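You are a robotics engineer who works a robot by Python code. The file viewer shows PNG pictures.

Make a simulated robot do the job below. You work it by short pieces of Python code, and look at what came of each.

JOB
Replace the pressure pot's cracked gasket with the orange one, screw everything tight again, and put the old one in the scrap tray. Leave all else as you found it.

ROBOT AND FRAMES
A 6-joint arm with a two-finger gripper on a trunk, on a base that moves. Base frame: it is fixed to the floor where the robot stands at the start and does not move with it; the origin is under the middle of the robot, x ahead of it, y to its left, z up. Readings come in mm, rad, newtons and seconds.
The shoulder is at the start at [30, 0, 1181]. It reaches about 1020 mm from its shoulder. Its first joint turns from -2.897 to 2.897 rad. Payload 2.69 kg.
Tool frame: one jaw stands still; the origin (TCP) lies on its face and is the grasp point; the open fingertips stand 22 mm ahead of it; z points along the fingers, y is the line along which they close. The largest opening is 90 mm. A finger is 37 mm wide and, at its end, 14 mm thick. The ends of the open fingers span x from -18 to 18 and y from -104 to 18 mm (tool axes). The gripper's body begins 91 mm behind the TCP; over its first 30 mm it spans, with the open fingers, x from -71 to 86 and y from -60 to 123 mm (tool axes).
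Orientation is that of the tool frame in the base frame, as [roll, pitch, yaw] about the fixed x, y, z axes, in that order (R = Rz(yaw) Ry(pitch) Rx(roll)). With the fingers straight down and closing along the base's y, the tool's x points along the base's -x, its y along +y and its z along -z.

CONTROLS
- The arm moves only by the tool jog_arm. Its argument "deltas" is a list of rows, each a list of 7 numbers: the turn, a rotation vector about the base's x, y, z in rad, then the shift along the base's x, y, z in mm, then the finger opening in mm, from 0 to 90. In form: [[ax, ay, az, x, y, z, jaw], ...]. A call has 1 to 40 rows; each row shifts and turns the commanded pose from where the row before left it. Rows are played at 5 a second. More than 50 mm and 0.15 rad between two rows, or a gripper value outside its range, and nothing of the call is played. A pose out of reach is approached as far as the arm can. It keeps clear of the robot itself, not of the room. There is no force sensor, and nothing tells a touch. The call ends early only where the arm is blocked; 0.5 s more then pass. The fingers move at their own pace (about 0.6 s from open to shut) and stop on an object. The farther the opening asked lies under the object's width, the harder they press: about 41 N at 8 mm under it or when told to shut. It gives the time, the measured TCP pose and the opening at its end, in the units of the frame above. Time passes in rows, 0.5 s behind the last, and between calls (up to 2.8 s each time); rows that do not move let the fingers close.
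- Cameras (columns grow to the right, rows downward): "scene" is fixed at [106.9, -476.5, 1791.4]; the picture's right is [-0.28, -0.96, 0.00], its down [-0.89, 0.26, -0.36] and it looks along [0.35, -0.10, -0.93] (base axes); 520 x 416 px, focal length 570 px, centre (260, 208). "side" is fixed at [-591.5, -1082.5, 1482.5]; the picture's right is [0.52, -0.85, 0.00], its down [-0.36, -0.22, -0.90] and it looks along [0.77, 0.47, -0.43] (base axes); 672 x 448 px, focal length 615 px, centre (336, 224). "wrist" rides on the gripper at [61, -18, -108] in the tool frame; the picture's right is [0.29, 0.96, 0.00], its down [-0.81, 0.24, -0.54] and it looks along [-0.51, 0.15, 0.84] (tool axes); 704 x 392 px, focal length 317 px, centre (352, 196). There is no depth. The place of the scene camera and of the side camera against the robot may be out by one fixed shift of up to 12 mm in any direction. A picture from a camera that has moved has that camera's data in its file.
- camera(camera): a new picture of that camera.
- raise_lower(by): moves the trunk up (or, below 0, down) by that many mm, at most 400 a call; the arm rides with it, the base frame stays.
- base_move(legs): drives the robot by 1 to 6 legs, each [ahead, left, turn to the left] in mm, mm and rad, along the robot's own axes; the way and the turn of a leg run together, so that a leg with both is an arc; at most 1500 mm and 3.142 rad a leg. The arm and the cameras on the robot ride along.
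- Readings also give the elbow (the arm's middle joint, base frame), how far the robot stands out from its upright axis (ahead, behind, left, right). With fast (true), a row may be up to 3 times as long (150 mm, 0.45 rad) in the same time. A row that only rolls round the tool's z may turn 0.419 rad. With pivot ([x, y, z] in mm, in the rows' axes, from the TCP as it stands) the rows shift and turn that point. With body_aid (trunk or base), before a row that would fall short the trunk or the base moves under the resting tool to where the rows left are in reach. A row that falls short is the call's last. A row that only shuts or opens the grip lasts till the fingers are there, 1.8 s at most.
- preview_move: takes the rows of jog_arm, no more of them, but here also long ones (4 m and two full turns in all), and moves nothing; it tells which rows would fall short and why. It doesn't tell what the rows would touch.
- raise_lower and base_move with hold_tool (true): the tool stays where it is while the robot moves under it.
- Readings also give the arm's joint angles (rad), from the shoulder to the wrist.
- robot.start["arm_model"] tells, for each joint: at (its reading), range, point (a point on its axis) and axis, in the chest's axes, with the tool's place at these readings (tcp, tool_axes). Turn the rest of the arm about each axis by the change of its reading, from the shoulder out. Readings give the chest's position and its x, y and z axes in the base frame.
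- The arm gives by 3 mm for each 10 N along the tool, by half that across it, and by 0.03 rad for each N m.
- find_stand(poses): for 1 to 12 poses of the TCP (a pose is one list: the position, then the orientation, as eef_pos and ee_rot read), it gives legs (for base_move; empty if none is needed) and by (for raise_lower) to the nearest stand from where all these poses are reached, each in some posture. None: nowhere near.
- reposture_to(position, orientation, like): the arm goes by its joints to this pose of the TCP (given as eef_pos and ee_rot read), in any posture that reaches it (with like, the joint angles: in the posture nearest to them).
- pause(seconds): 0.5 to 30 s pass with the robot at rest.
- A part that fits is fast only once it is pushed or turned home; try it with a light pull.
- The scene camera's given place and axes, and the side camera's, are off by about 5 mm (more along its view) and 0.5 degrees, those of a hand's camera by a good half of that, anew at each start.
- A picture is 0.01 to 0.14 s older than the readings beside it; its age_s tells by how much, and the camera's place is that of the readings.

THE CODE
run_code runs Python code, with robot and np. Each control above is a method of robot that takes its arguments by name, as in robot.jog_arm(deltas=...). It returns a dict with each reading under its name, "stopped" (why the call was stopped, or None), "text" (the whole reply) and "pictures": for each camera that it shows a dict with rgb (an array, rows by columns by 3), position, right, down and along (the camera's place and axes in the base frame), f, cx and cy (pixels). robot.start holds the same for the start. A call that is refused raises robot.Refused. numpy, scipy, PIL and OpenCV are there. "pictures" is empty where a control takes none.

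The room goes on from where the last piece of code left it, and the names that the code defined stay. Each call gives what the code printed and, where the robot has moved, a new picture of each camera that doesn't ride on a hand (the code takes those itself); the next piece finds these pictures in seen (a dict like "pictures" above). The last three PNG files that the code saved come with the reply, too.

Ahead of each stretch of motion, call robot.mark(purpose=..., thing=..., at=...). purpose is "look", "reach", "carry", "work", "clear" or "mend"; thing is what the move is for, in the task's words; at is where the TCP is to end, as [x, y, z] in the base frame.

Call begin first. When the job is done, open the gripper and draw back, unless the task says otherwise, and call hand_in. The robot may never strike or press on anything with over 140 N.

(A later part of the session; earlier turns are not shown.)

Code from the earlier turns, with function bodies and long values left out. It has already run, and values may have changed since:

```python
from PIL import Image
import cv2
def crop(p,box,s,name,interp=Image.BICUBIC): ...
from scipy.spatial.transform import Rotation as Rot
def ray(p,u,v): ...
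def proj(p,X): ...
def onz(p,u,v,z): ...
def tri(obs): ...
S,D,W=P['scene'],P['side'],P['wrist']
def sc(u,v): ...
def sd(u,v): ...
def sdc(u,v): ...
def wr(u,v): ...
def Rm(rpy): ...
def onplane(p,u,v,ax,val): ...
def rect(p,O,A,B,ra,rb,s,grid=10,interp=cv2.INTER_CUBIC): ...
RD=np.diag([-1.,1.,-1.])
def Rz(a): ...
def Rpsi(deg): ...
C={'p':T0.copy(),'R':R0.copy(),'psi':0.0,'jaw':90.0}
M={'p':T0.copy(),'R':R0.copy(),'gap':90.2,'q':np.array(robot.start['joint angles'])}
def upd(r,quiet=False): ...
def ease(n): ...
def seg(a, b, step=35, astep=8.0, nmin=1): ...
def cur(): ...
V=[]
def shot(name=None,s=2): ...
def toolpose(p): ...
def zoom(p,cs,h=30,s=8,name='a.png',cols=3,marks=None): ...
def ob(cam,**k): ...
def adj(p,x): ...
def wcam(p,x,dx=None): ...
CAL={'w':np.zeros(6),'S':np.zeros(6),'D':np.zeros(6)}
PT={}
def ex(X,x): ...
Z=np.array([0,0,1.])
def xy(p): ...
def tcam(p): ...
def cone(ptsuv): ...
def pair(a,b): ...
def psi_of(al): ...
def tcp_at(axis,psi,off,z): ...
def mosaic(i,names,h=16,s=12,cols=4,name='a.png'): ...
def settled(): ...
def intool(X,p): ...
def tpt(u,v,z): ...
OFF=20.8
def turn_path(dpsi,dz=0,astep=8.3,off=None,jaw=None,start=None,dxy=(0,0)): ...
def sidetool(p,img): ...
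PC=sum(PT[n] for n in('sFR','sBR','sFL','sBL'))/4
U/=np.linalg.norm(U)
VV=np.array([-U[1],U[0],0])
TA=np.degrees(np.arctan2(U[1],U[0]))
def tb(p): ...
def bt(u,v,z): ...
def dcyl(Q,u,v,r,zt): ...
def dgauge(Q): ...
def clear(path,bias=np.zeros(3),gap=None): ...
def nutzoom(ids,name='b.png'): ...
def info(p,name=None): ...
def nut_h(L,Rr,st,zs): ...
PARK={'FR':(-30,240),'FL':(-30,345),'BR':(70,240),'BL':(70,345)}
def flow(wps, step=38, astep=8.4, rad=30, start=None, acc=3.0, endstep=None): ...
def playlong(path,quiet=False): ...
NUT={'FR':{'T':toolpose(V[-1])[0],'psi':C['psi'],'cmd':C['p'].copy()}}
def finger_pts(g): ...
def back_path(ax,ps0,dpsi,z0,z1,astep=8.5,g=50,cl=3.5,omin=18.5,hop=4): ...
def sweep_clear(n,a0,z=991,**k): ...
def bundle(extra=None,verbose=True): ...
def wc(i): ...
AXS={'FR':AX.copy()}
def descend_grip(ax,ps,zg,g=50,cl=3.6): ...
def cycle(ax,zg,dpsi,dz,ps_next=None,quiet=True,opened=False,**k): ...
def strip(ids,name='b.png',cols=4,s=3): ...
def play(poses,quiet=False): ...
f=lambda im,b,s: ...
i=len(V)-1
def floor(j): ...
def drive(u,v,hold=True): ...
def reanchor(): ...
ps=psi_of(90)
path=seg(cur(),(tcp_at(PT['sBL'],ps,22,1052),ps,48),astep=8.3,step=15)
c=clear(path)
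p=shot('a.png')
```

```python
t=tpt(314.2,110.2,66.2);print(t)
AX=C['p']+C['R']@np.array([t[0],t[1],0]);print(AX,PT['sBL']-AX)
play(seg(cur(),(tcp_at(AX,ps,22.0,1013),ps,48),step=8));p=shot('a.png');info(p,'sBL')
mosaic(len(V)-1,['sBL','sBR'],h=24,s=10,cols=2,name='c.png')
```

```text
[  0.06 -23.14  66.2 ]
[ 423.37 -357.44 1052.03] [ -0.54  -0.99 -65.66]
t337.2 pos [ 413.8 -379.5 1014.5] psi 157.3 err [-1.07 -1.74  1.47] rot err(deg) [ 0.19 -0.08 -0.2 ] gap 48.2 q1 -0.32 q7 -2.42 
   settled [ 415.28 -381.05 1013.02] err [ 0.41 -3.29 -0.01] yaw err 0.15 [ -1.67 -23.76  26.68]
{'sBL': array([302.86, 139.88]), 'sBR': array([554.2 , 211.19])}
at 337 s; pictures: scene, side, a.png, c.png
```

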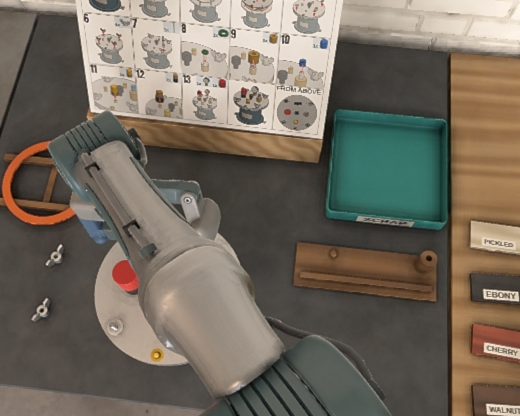

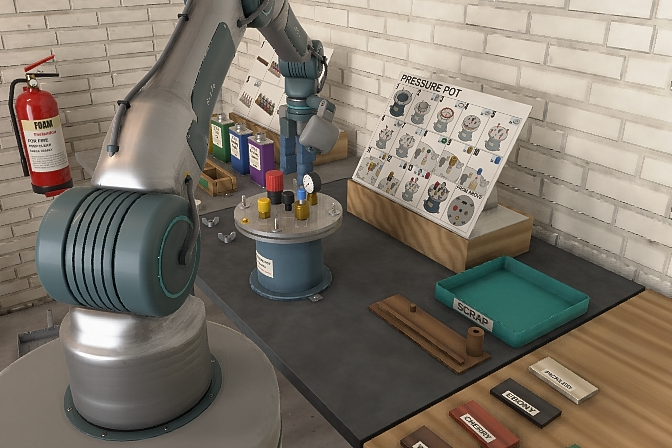

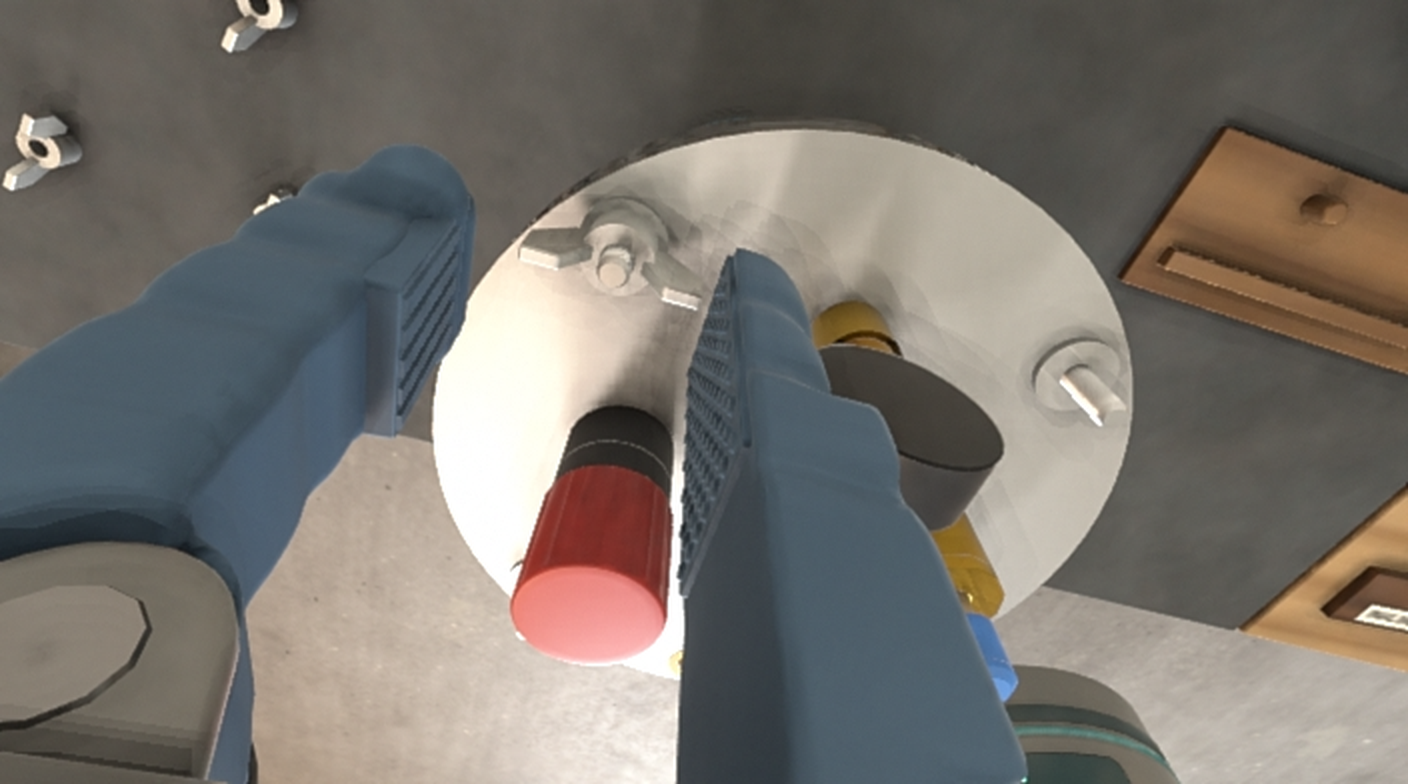

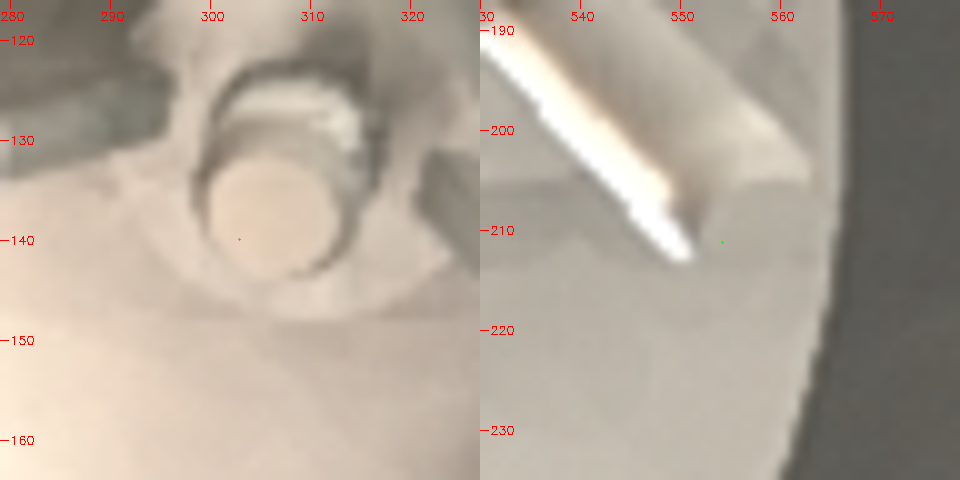

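```python
t=tpt(306.3,137.8,27);print(t)
AX=C['p']+C['R']@np.array([t[0],t[1],0]);print(AX)
zg=991
path=seg(cur(),(tcp_at(AX,ps,22.3,zg),ps,48),step=7)+[(tcp_at(AX,ps,OFF,zg),ps,44),(tcp_at(AX,ps,OFF,zg),ps,28)]
play(path);p=shot();info(p,'sBL');assert 39.5<M['gap']<41.5
robot.mark(purpose='work',thing='back left wing nut',at=list(map(float,tcp_at(PT['sBL'],ps+30,OFF,992))))
play(turn_path(30,dz=0.1,astep=7));p=shot('a.png');info(p,'sBL')
nutzoom([len(V)-2,len(V)-1])
def hop_path(ax,ps0,dpsi,z0,z1,g=49,cl=3.2,H=24,**k):
    # open; the fixed finger is over the wings while it passes the gauge (the stroke's anticlockwise end)
    n=1
    while np.diff(np.r_[0,ease(n)]).max()*abs(dpsi)>8.5:n+=1
    def pose(th):  # th: degrees away from the gauge end
        a=np.radians(th)
        h=H*np.clip((135-th)/55,0,1)
        off=np.interp(th,[0,15,70,100,180],[OFF+cl,19,19,OFF+cl,OFF+cl])
        return off,h
    path=[(tcp_at(ax,ps0,OFF+1.2,z0),ps0,g),(tcp_at(ax,ps0,OFF+cl,z0+(4 if dpsi<0 else 0)),ps0,g)]
    if dpsi<0: path+=[(tcp_at(ax,ps0,OFF+cl,z0+H*0.7),ps0,g)]
    for t in ease(n):
        th=abs(t*dpsi) if dpsi<0 else abs((1-t)*dpsi)
        off,h=pose(th)
        path.append((tcp_at(ax,ps0+t*dpsi,off,z0+t*(z1-z0)+h),ps0+t*dpsi,g))
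    if dpsi>0: path+=[(tcp_at(ax,ps0+dpsi,OFF+cl,z1+H*f),ps0+dpsi,g) for f in(0.65,0.25,0)]
    return path
hp=hop_path(AX,C['psi'],-180,991,991)
for q in hp: print('%.0f'%(q[1]-TA-90),'%.0f'%q[0][2],{k:v for k,v in clear([q],xy(PT['sBL']-AX)).items() if v<9})
```

```text
[ -0.38 -22.5   27.  ]
[ 423.21 -356.86 1013.03]
t339.2 pos [ 413.5 -377.6  991.3] psi 157.3 err [-1.67 -1.54  0.27] rot err(deg) [-0.01  0.07 -0.14] gap 40.5 q1 -0.33 q7 -2.41 
   settled [ 414.98 -377.44  989.74] err [-0.2  -1.38 -1.29] yaw err 0.08 [ -0.05 -20.58   3.32]
t340.9 pos [ 424.8 -381.2  991.6] psi 187.3 err [-1.07 -3.74  0.47] rot err(deg) [0.08 0.13 0.15] gap 40.5 q1 -0.32 q7 -2.95 
   settled [ 425.96 -379.07  990.97] err [ 0.09 -1.61 -0.15] yaw err 0.26 [ -0.39 -20.88   4.59]
120 991 {'gauge': 5.9}
120 995 {'gauge': 4.9}
120 1008 {'gauge': 4.9}
117 1015 {'gauge': 4.7}
110 1015 {'gauge': 4.8}
101 1015 {'gauge': 6.1}
93 1015 {'gauge': 6.2}
85 1015 {'gauge': 6.2}
76 1015 {'gauge': 6.1}
68 1015 {'gauge': 6.3}
59 1015 {'gauge': 6.8}
51 1015 {'gauge': 8.1}
43 1015 {}
34 1012 {}
26 1009 {'red': 8.8}
17 1005 {'red': 7.8}
9 1001 {'red': 7.8}
1 998 {'red': 6.1}
-8 994 {'red': 3.5}
-16 991 {'red': 5.0}
-25 991 {}
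-33 991 {}
-41 991 {}
-50 991 {}
-57 991 {'gauge': 6.9}
-60 991 {'gauge': 4.9}
at 341 s; pictures: scene, side, a.png, b.png
```

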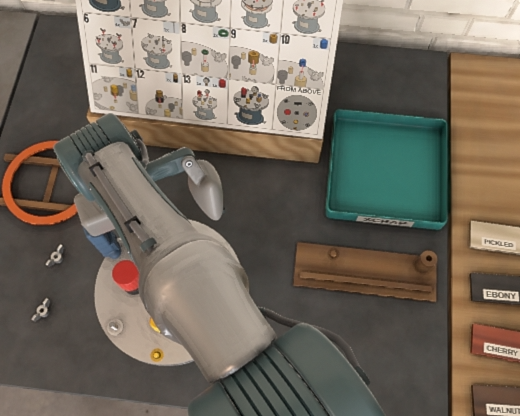

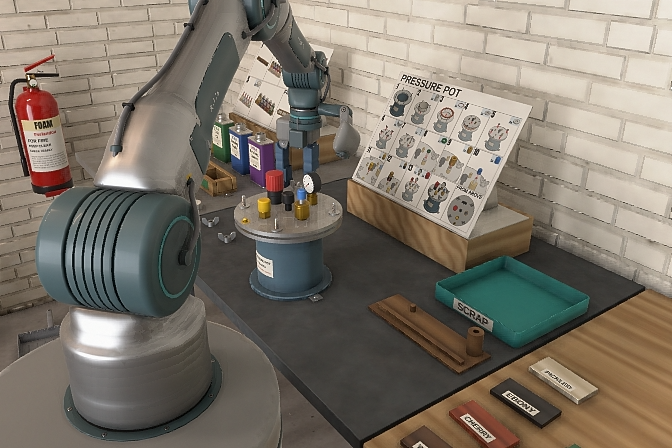

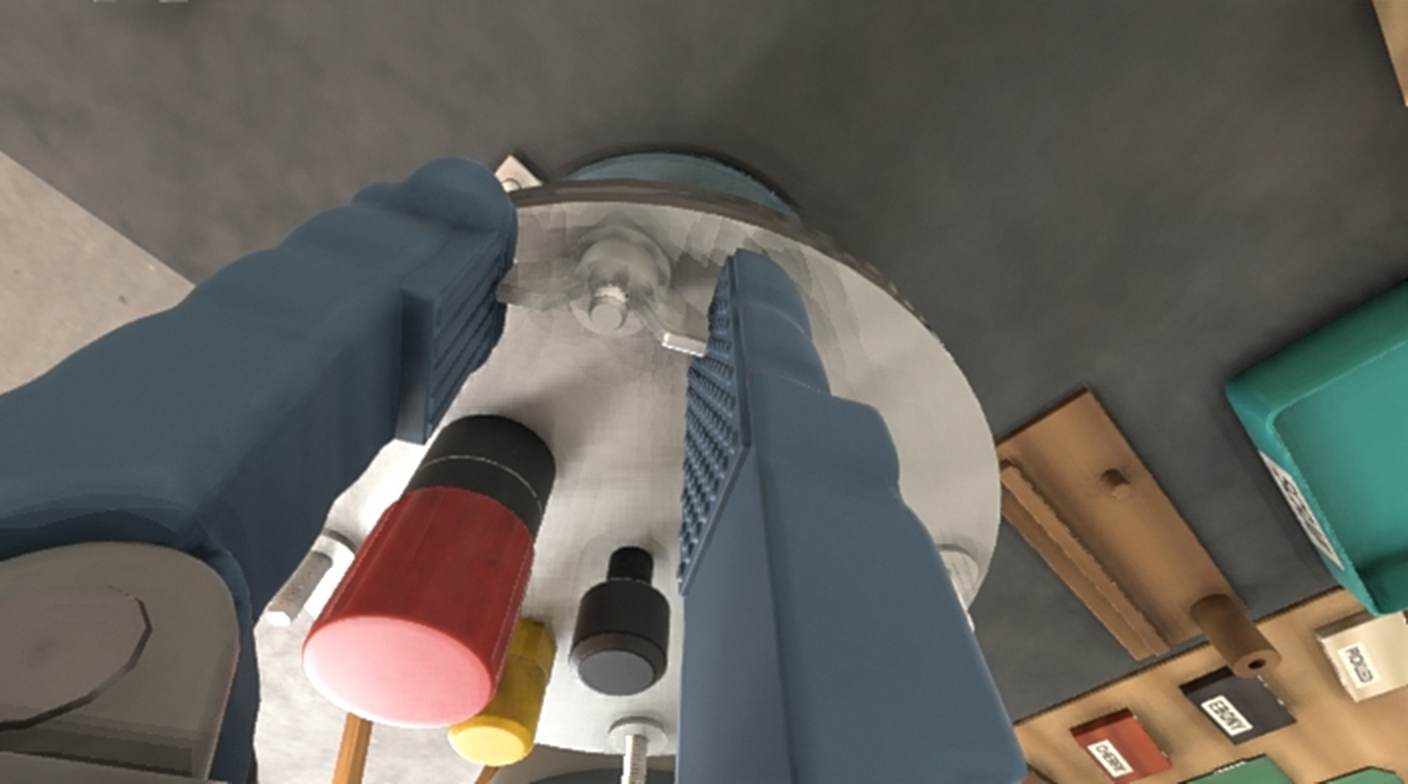

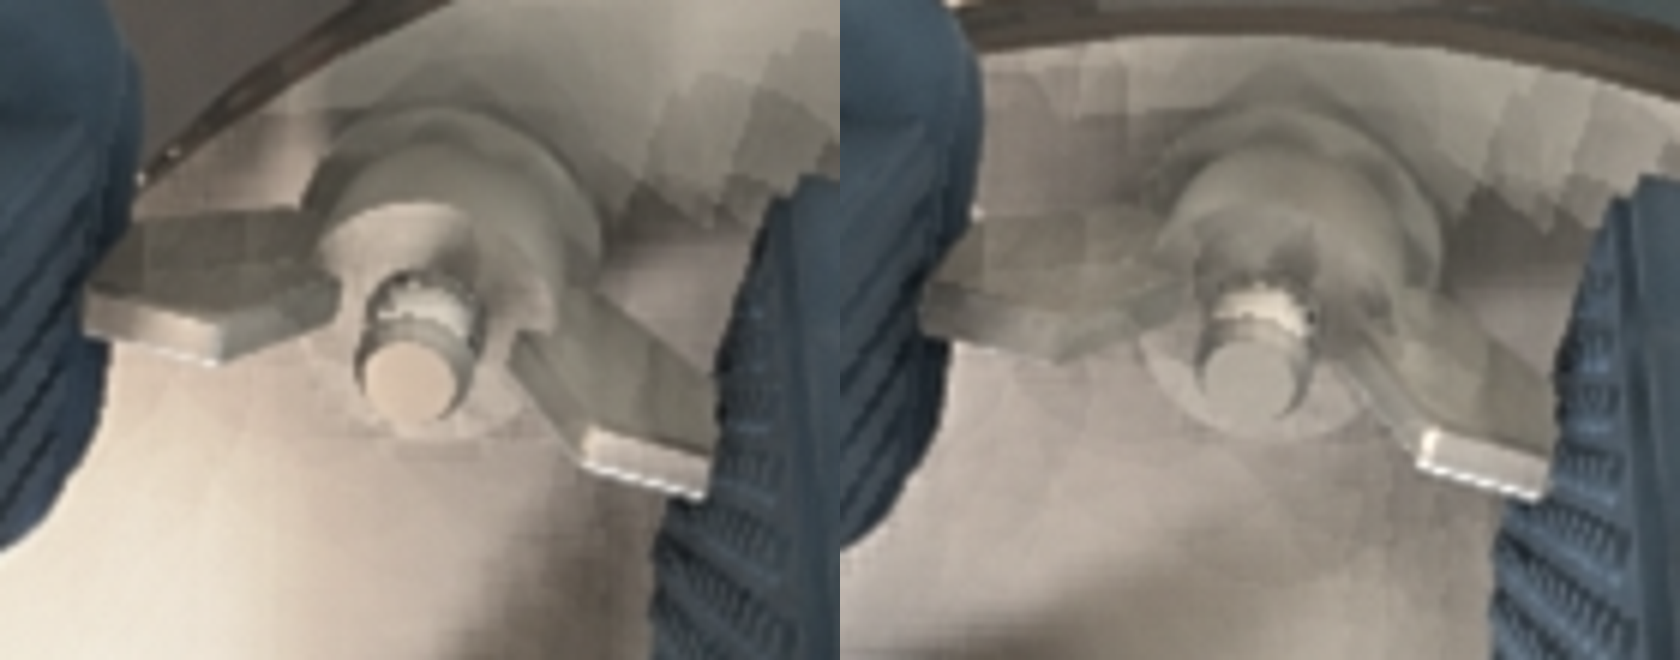

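```python
def hop_path(ax,ps0,dpsi,z0,z1,g=49,cl=3.2,H=24,**k):
    n=1
    while np.diff(np.r_[0,ease(n)]).max()*abs(dpsi)>8.5:n+=1
    def pose(th):
        h=H*np.clip((135-th)/55,0,1)
        off=np.interp(th,[0,15,122,158,180],[OFF+cl,19,19.5,OFF+cl,OFF+cl])
        return off,h
    path=[(tcp_at(ax,ps0,OFF+1.2,z0),ps0,g),(tcp_at(ax,ps0,OFF+cl,z0+(4 if dpsi<0 else 0)),ps0,g)]
    if dpsi<0: path+=[(tcp_at(ax,ps0,OFF+cl,z0+H*0.7),ps0,g)]
    for t in ease(n):
        th=abs(t*dpsi) if dpsi<0 else abs((1-t)*dpsi)
        off,h=pose(th)
        path.append((tcp_at(ax,ps0+t*dpsi,off,z0+t*(z1-z0)+h),ps0+t*dpsi,g))
    if dpsi>0: path+=[(tcp_at(ax,ps0+dpsi,OFF+cl,z1+H*f),ps0+dpsi,g) for f in(0.65,0.25,0)]
    return path
def cycle(ax,zg,dpsi,dz,ps_next=None,quiet=True,swing=None,**k):
    ps0=C['psi'];back=-np.sign(dpsi)*180 if ps_next is None else ps_next-ps0
    path=(swing or back_path)(ax,ps0,back,C['p'][2],zg,**k)
    ps=ps0+back
    path+=[(tcp_at(ax,ps,OFF+1.2,zg),ps,46),(tcp_at(ax,ps,OFF,zg),ps,43),(tcp_at(ax,ps,OFF,zg),ps,28)]
    r=play(path,quiet);e0=M['e'].copy();g0=M['gap'];shot()
    assert 39<M['gap']<42 and not r['stopped'],M['gap']
    r=play(turn_path(dpsi,dz=dz,astep=8.5),quiet);p=shot();T,R=toolpose(p)
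    ye=np.degrees(Rot.from_matrix(R@C['R'].T).as_rotvec()[2])
    print('t%.0f grip err'%r['clock'],e0,'gap',g0,'| end err',M['e'],'settled',T-C['p'],'z %.1f yaw %.2f %.2f gap'%(T[2],np.degrees(M['er'][2]),ye),M['gap'])
    assert not r['stopped'] and 39<M['gap']<42
    return (M['e'][2]+T[2]-C['p'][2])/2,ye
AX=AX+np.array([0,0.3,0]);AXS['BL']=AX.copy()
print(clear(hop_path(AX,C['psi'],-180,991,991),xy(PT['sBL']-AX)))
tot=30;zb=0
ez,_=cycle(AX,991.3+tot/288-zb,180,0.6,swing=hop_path);tot+=180
Image.fromarray(V[-2]['rgb']).resize((1408,784),Image.LANCZOS).save('a.png');strip([len(V)-3,len(V)-2,len(V)-1],cols=3,s=4)
```

```text
{'gland': 81.5, 'blue': 86.5, 'red': 6.9, 'yel': 88.2, 'gauge': 4.7, 'knob': 43.3}
t352 grip err [ 0.03 -4.04  2.47] gap 40.5 | end err [-0.07 -2.24  2.27] settled [ 2.41 -2.18  0.64] z 992.7 yaw -0.42 -0.35 gap 40.5
at 353 s; pictures: scene, side, a.png, b.png
```

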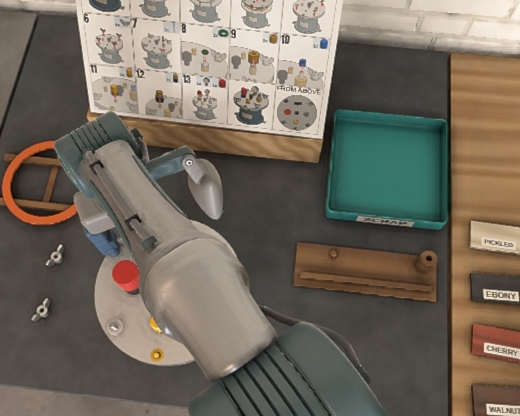

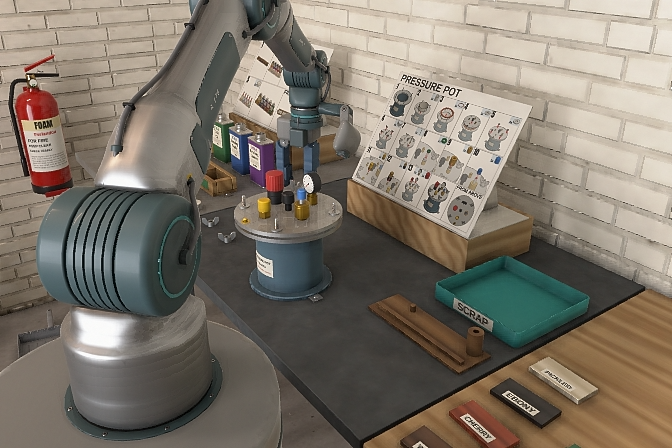

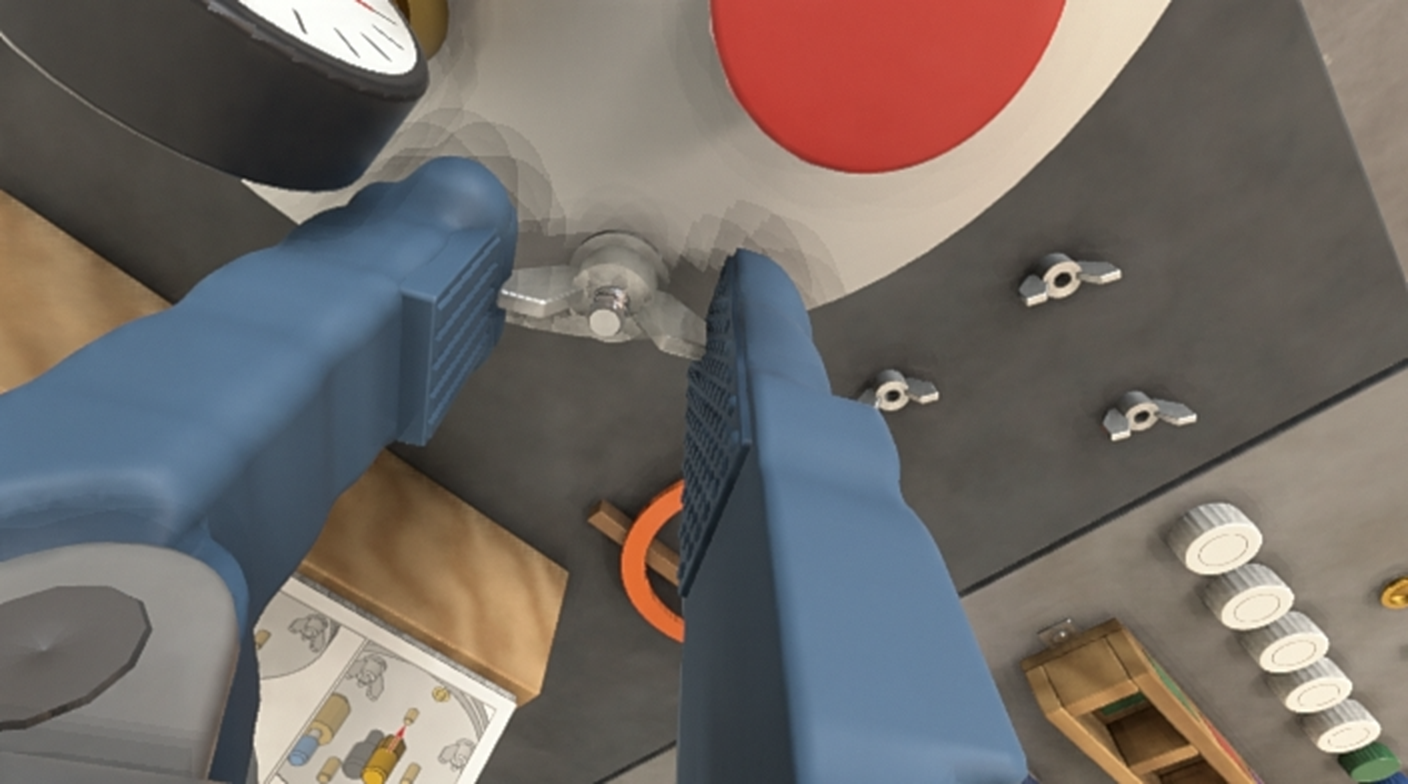

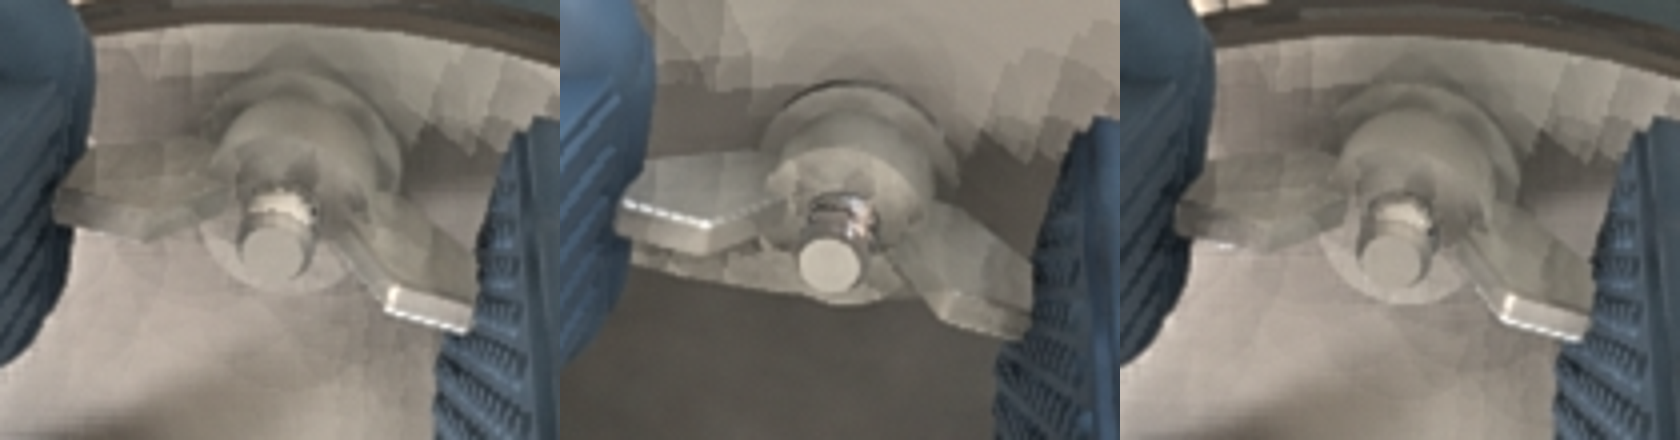

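```python
AX=AX+np.array([0.6,0.3,0]);AXS['BL']=AX.copy();zb=0.8
ids=[]
for k in range(6):
    ez,_=cycle(AX,991.5+tot/288-zb,180,0.6,swing=hop_path);ids.append(len(V)-1);tot+=180;zb=0.6*zb+0.4*ez
cycle(AX,991.3+tot/288-zb,180,4.5,swing=hop_path);ids.append(len(V)-1);tot+=180
strip(ids,cols=4,s=3);print(tot,zb)
```

```text
t364 grip err [-1.17 -3.94  0.97] gap 40.5 | end err [ 0.63 -2.44  1.37] settled [ 1.2  -2.91 -0.19] z 991.8 yaw -0.25 -0.11 gap 40.5
t375 grip err [ 0.63 -3.34  1.77] gap 40.5 | end err [-1.17 -3.34  2.07] settled [ 0.21 -3.43  0.63] z 993.4 yaw -0.42 -0.23 gap 40.5
t386 grip err [ 0.33 -2.94  0.27] gap 40.5 | end err [-0.87 -2.84  0.27] settled [-0.31 -2.83 -0.46] z 992.7 yaw -0.08 0.08 gap 40.5
t398 grip err [-0.27 -2.74  0.77] gap 40.5 | end err [-0.77 -2.74  1.17] settled [ 0.74 -3.63 -0.57] z 993.6 yaw 0.03 0.30 gap 40.5
t409 grip err [-0.67 -2.54  1.87] gap 40.5 | end err [-0.37 -2.54  2.07] settled [ 1.72 -3.5   0.32] z 995.2 yaw -0.02 0.04 gap 40.5
t420 grip err [-1.37 -2.54  0.07] gap 40.5 | end err [ 0.13 -2.84  0.67] settled [ 2.27 -2.39 -0.92] z 994.3 yaw -0.20 -0.08 gap 40.5
t431 grip err [-0.67 -1.34  2.07] gap 40.5 | end err [-0.47 -1.64  1.47] settled [-0.2  -2.69 -0.38] z 999.5 yaw 0.03 0.20 gap 40.5
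1470 0.4002850711363588
at 431 s; pictures: scene, side, b.png
```

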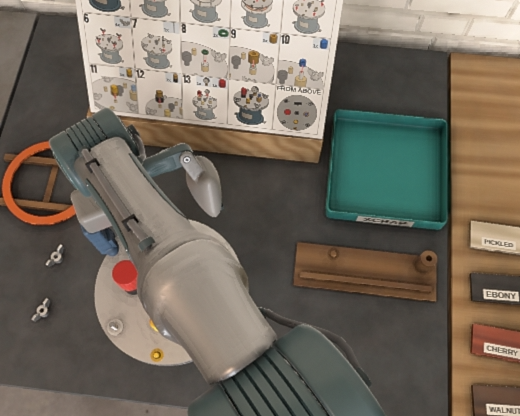

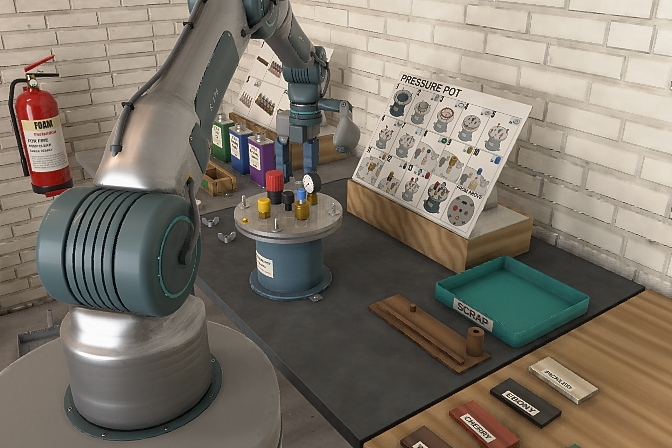

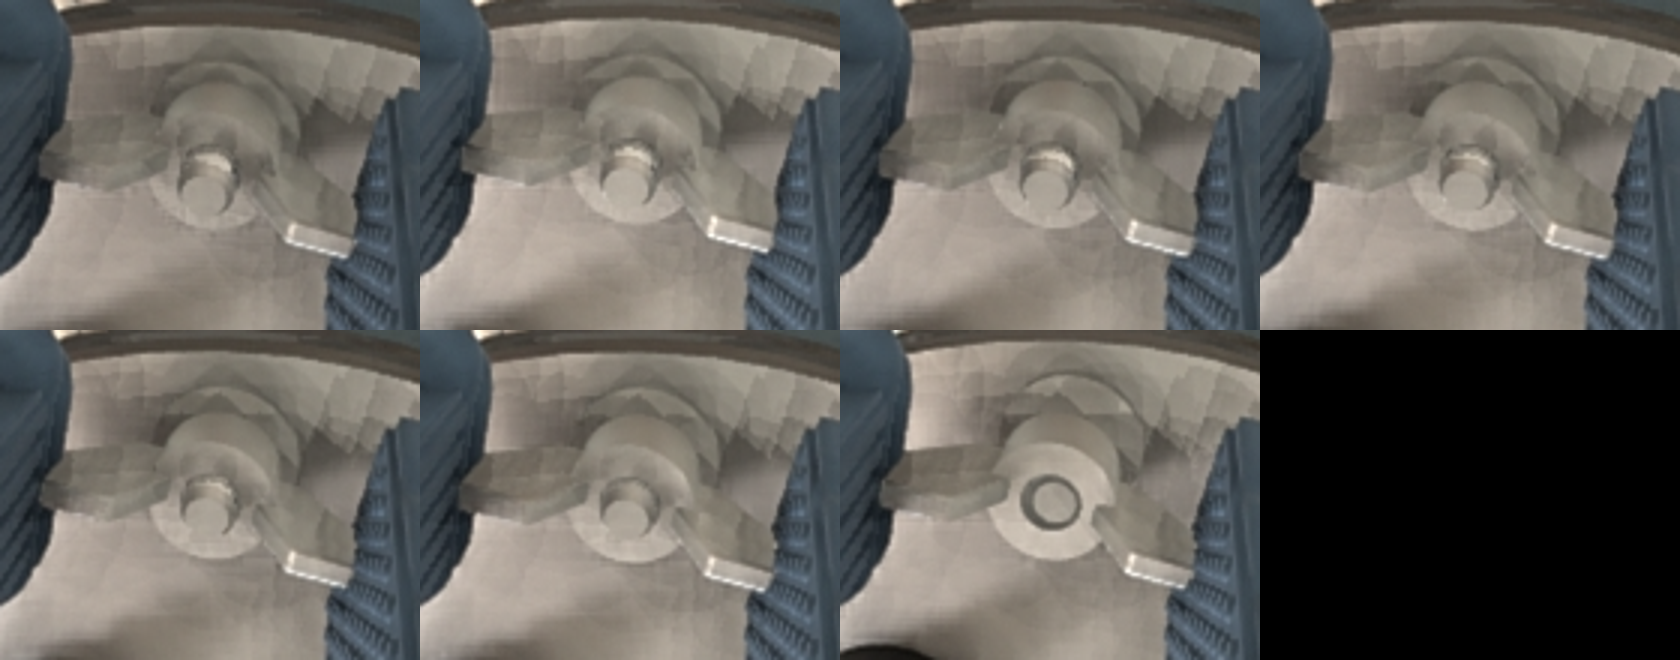

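```python
PARK['BL']=(30,-232)
ps=C['psi'];ax=bt(*PARK['BL'],0);ps2=psi_of(90)
robot.mark(purpose='carry',thing='back left wing nut',at=list(map(float,tcp_at(ax,ps2,OFF,824))))
path=seg(cur(),(C['p']+[0,0,24],ps,28),step=9)[:-1]
path+=flow([(np.r_[C['p'][:2],1084],ps-4,28),(tcp_at(ax,ps2,OFF,1084),ps2,28),(tcp_at(ax,ps2,OFF,833),ps2,28)],rad=[22,70],start=path[-1],endstep=6)
c=clear(path,xy(PT['sBL']-AX),gap=40.3);print(len(path),c);assert min(c.values())>3
play(path);p=shot();info(p)
e=(M['e']+toolpose(p)[0]-C['p'])/2
play(seg(cur(),(np.r_[C['p'][:2],822.5-np.clip(e[2],-1,1.5)],ps2,28),step=4));p=shot('a.png');info(p)
```

```text
22 {'gland': 70.8, 'blue': 48.9, 'red': 27.4, 'yel': 99, 'gauge': 6.8, 'knob': 62.3}
t436.6 pos [ 264.8 -640.7  833.2] psi 157.3 err [-0.27 -1.94  0.17] rot err(deg) [ 0.36  0.03 -0.14] gap 40.5 q1 0.09 q7 -2.84 
   settled [ 265.11 -642.39  832.12] err [ 0.04 -3.63 -0.9 ] yaw err 0.01 
t437.3 pos [ 264.1 -641.5  825.8] psi 157.3 err [-0.97 -2.74  2.97] rot err(deg) [ 0.42 -0.12 -0.2 ] gap 40.5 q1 0.09 q7 -2.85 
   settled [ 265.48 -641.36  824.5 ] err [ 0.41 -2.59  1.67] yaw err 0.03
at 437 s; pictures: scene, side, a.png
```

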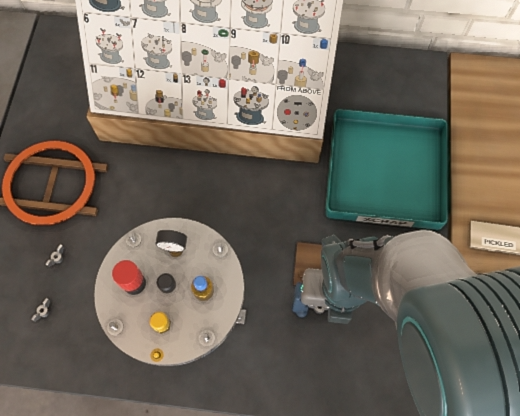

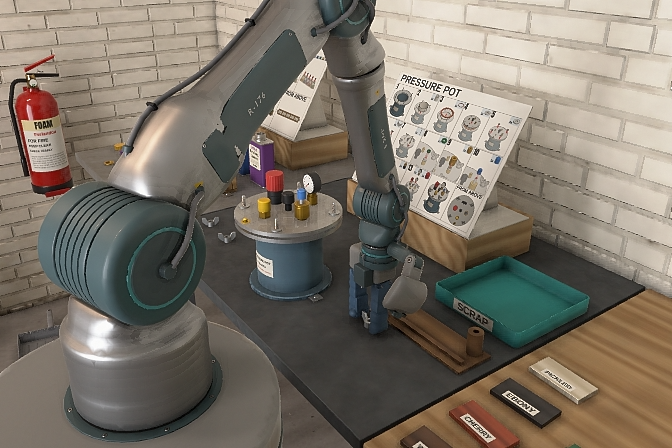

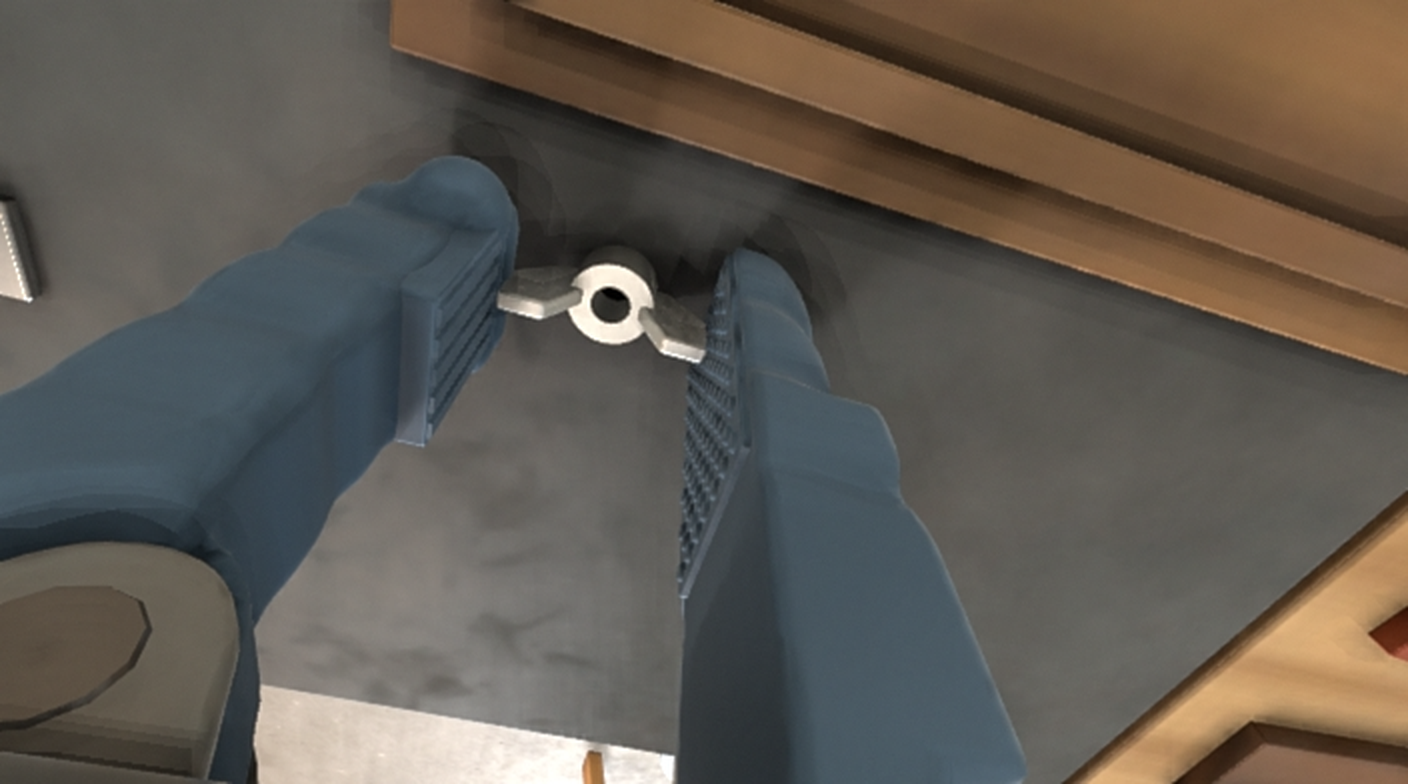

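```python
ps=C['psi']
NUT['BL']={'T':toolpose(V[-1])[0],'psi':C['psi'],'cmd':C['p'].copy()}
robot.mark(purpose='clear',thing='back left wing nut',at=list(map(float,C['p']+[0,0,35])))
y=C['R'][:,1];p0=C['p']+[0,0,2.0]
play([(p0,ps,45),(p0+y*3.5,ps,50),(p0+y*3.5+[0,0,10],ps,50),(p0+y*3.5+[0,0,30],ps,50)]);p=shot('b.png');info(p);NUT['BL']['view']=len(V)-1
for al in(-135,-45,45,135,180):
    print(al,[ {k:v for k,v in clear([(tcp_at(PC,psi_of(al),o,997),psi_of(al),g)],gap=g).items() if k!='knob' and v<14} for o,g in((11.5,23),(15,31))])
Image.fromarray(np.hstack([rect(wc(2),bt(0,0,998),-VV,-U,(-20,20),(-20,20),14,grid=5),rect(wc(8),bt(0,0,960),np.array([-np.sin(np.radians(42+5)),np.cos(np.radians(42+5)),0]),-Z,(-20,20),(-45,-5),14,grid=5),rect(dict(adj(D,CAL['D']),rgb=D['rgb']),bt(0,0,960),D['right'],-Z,(-20,20),(-45,-5),14,grid=5)])).save('c.png')
```

```text
t438.5 pos [ 265.2 -641.6  854. ] psi 157.3 err [ 1.53  0.36 -0.83] rot err(deg) [-0.08  0.04  0.03] gap 50.5 q1 0.09 q7 -2.82 
   settled [ 266.59 -642.37  853.75] err [ 2.92 -0.4  -1.07] yaw err -0.08 
-135 [{'gland': 4.3, 'blue': 11.3, 'red': 4.4, 'yel': 10.3, 'gauge': 12.5}, {'gland': 2.2, 'blue': 9.2, 'red': 4.0, 'yel': 9.1, 'gauge': 10.3}]
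-45 [{'gland': 4.3, 'blue': 11.3, 'red': 4.9, 'gauge': 6.3}, {'gland': 2.2, 'blue': 9.2, 'red': 4.6, 'yel': 12.5, 'gauge': 5.6}]
45 [{'gland': 7.3, 'blue': 12.5, 'red': 3.1, 'gauge': 6.3}, {'gland': 5.7, 'blue': 12.1, 'red': 1.4, 'yel': 12.5, 'gauge': 5.6}]
135 [{'gland': 7.3, 'blue': 12.5, 'red': 3.8, 'yel': 10.3, 'gauge': 12.5}, {'gland': 5.7, 'blue': 12.1, 'red': 1.6, 'yel': 9.1, 'gauge': 10.3}]
180 [{'yel': 3.3}, {'yel': 0.2, 'gauge': 11.3}]
at 439 s; pictures: scene, side, b.png, c.png
```

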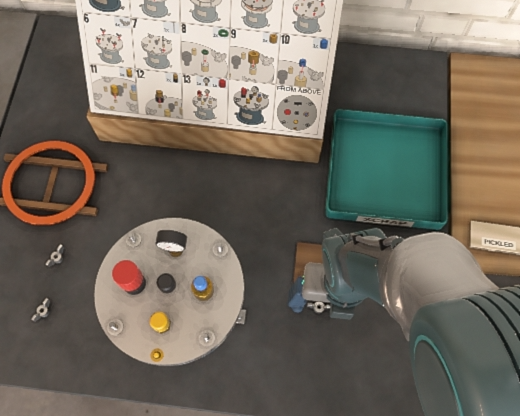

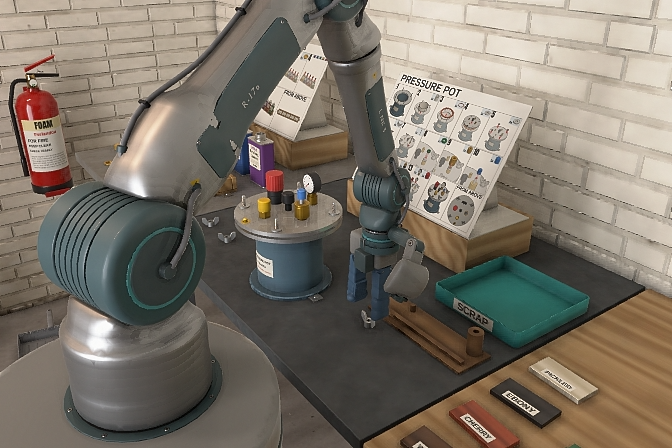

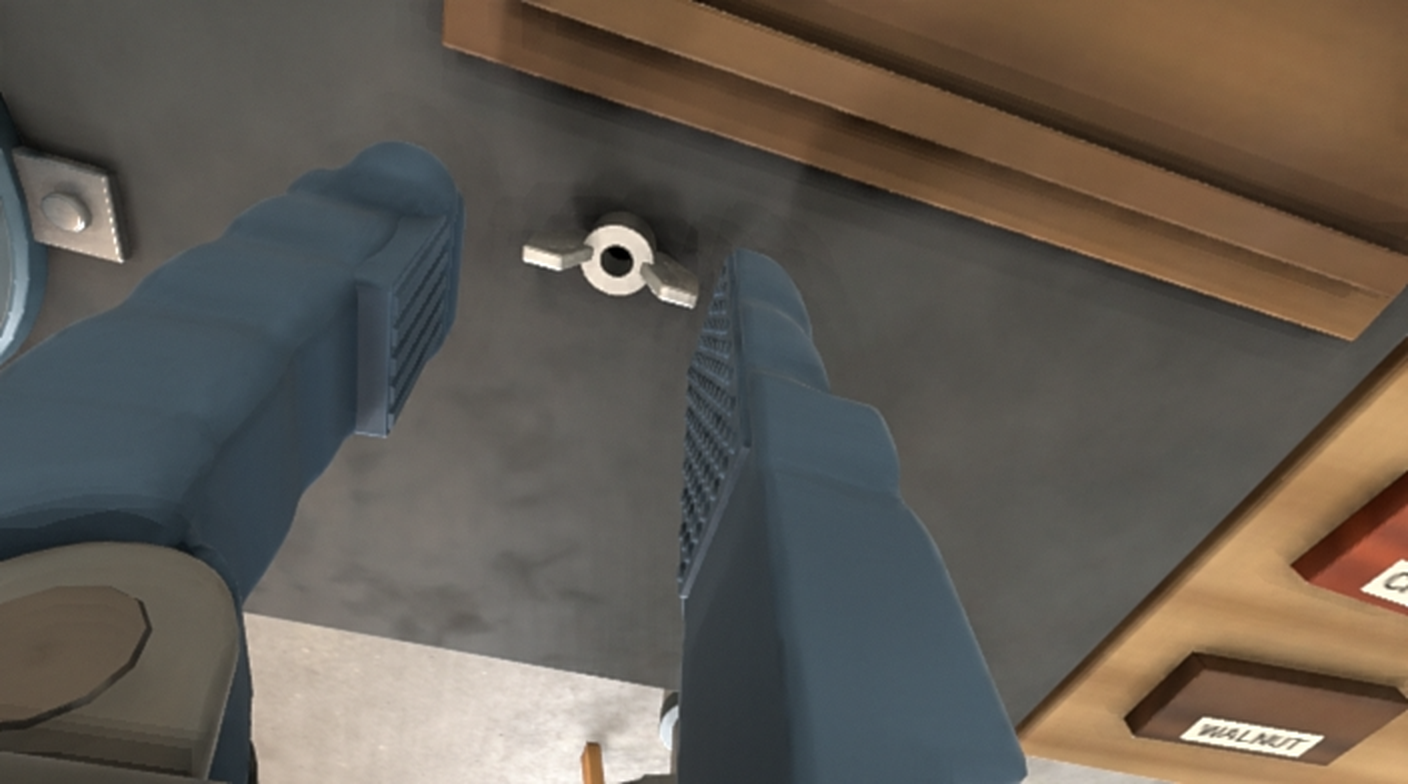

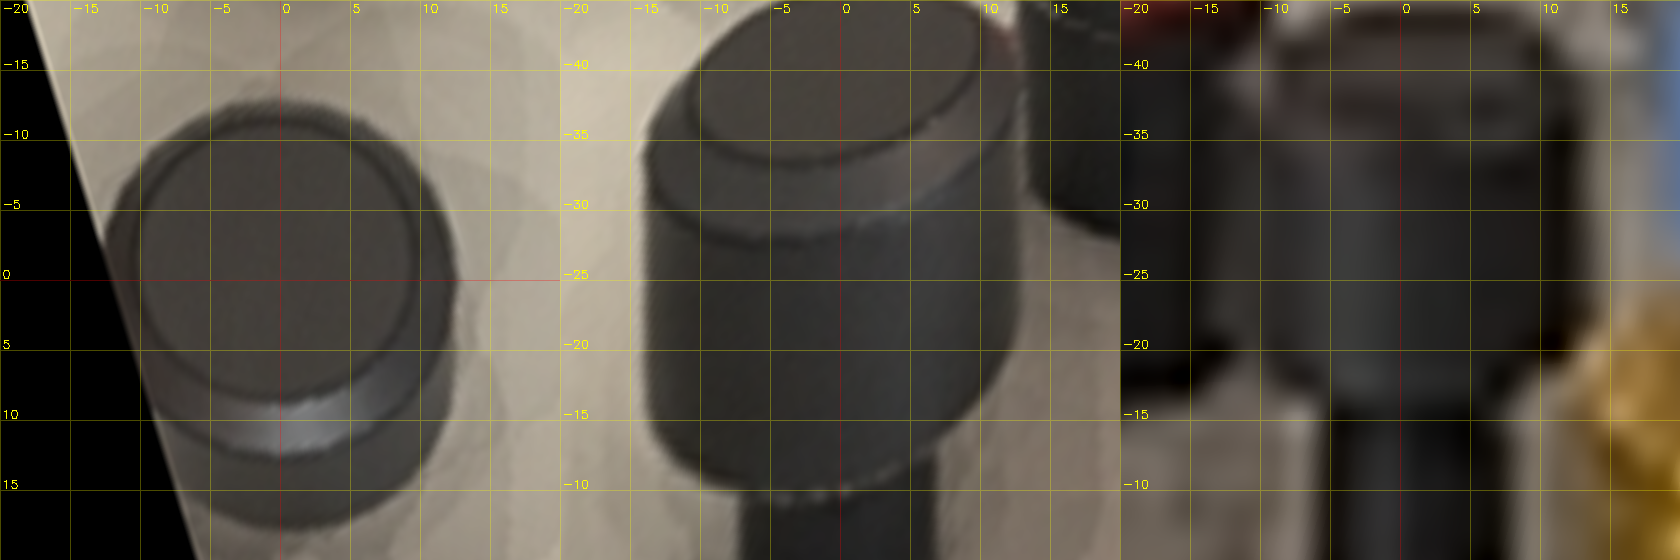

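```python
for al in range(-180,180,10):
    cs=[{k:v for k,v in clear([(tcp_at(PC,psi_of(al),o,z),psi_of(al),g)],gap=g).items() if k!='knob'} for o,g,z in((13,25.5,997.5),(16,32.5,997.5),(16,32.5,1010))]
    print(al,[(min(c,key=c.get),min(c.values())) for c in cs])
```

```text
-180 [('yel', 2.7), ('yel', 0.2), ('yel', 1.4)]
-170 [('yel', 1.9), ('yel', -0.6), ('yel', 1.1)]
-160 [('yel', 0.4), ('yel', -1.8), ('yel', 1.1)]
-150 [('yel', 2.9), ('yel', 1.3), ('yel', 2.1)]
-140 [('gland', 4.6), ('gland', 3.3), ('gland', 5.6)]
-130 [('gland', 1.1), ('gland', 0.9), ('gland', 1.4)]
-120 [('gland', -3.6), ('gland', -5.2), ('red', 0.3)]
-110 [('gland', -5.5), ('gland', -8.3), ('blue', -2.5)]
-100 [('gland', -4.3), ('gland', -7.3), ('blue', -1.5)]
-90 [('gland', -3.7), ('gland', -6.5), ('blue', -0.7)]
-80 [('gland', -4.3), ('gland', -7.3), ('blue', -1.5)]
-70 [('gland', -5.5), ('gland', -8.3), ('blue', -2.5)]
-60 [('gland', -3.6), ('gland', -5.2), ('gland', 0.6)]
-50 [('gland', 1.1), ('gland', 0.9), ('gland', 1.4)]
-40 [('gland', 4.6), ('gland', 3.3), ('gauge', 4.6)]
-30 [('gauge', 1.7), ('gauge', 0.9), ('gauge', 1.7)]
-20 [('gauge', 0.3), ('gauge', -0.2), ('gauge', 0.6)]
-10 [('gauge', 1.0), ('gauge', 0.1), ('gauge', 0.9)]
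0 [('gauge', 2.1), ('gauge', 1.8), ('gauge', 2.7)]
10 [('gauge', 1.0), ('gauge', 0.1), ('gauge', 0.9)]
20 [('gauge', 0.3), ('gauge', -0.2), ('gauge', 0.6)]
30 [('gauge', 1.7), ('gauge', 0.9), ('gauge', 1.7)]
40 [('red', 3.8), ('red', 2.4), ('red', 2.4)]
50 [('red', -0.3), ('red', -0.3), ('red', -0.3)]
60 [('red', -6.5), ('red', -7.0), ('red', -6.6)]
70 [('red', -9.4), ('red', -10.8), ('red', -10.1)]
80 [('red', -8.1), ('red', -9.7), ('red', -8.8)]
90 [('red', -7.8), ('red', -9.0), ('red', -8.1)]
100 [('red', -8.1), ('red', -9.9), ('red', -9.0)]
110 [('red', -9.2), ('red', -10.5), ('red', -9.8)]
120 [('red', -6.0), ('red', -6.5), ('red', -6.2)]
130 [('red', 0.5), ('red', 0.5), ('red', 0.5)]
140 [('red', 4.0), ('red', 2.8), ('red', 2.8)]
150 [('yel', 2.9), ('yel', 1.3), ('yel', 2.1)]
160 [('yel', 0.4), ('yel', -1.8), ('yel', 1.1)]
170 [('yel', 1.9), ('yel', -0.6), ('yel', 1.1)]
at 439 s; pictures: none, as the robot has not moved
```

```python
AL=-39;psl=psi_of(AL)
robot.mark(purpose='reach',thing='pressure pot lid',at=list(map(float,tcp_at(PC,psl,13,997.5))))
path=flow([(np.r_[C['p'][:2],1085],C['psi']-60,42),(tcp_at(PC,psl,16,1088),psl,33)],rad=[70])
c=clear(path);print(len(path),c);assert min(c.values())>10
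play(path)
drive(-466,-60)
p=shot('a.png');info(p,'knob');reanchor()
mosaic(len(V)-1,['knob','sBL','sBR','sFL'],h=24,s=8,cols=4,name='c.png')
```

```text
18 {'gland': 65.9, 'blue': 40.6, 'red': 40.2, 'yel': 68.0, 'gauge': 44.8, 'knob': 65.1}
t443.5 pos [ 327.  -383.7 1089.9] psi 28.3 err [-0.47 -3.74  1.87] rot err(deg) [-0.18 -0.1  -0.14] gap 34.0 q1 -0.37 q7 -0.11 
[146.3434504883859, 338.5572072322037, 0.0]
t451.4 pos [ 328.3 -385.4 1091.2] psi 28.3 err [ 0.83 -5.44  3.17] rot err(deg) [-0.18 -0.1  -0.14] gap 34.0 q1 0.29 q7 -0.77 
clock: 451.4
eef_pos: [328.3, -385.4, 1091.2]
ee_rot: [-3.138, 0.0, -2.651]
finger_gap: 34.0
joint angles: [0.29, 0.244, 0.0, 2.107, -0.002, 0.787, -0.771]
elbow: [41.9, -298.0, 1569.8]
trunk travel left (down, up): [-250.0, 290.0]
robot x, y, heading: [-116.6, -263.1, 0.006]
stands out: [503.0, 270.0, 270.0, 270.0]
chest position: [-116.3, -264.4, 1181.0]
chest axes: [[1.0, 0.0077, -0.0022], [-0.0077, 1.0, 0.0006], [0.0022, -0.0006, 1.0]]
[-467.16  -53.75    0.  ]
   settled [ 326.32 -385.28 1089.54] err [-1.15 -5.32  1.51] yaw err 0.03 [ -4.35 -12.09  89.73]
{'knob': array([333.51, 110.55]), 'sBL': array([292.88, 210.27]), 'sBR': array([190.4 ,  43.41]), 'sFL': array([455.19, 154.38])}
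at 451 s; pictures: scene, side, a.png, c.png
```

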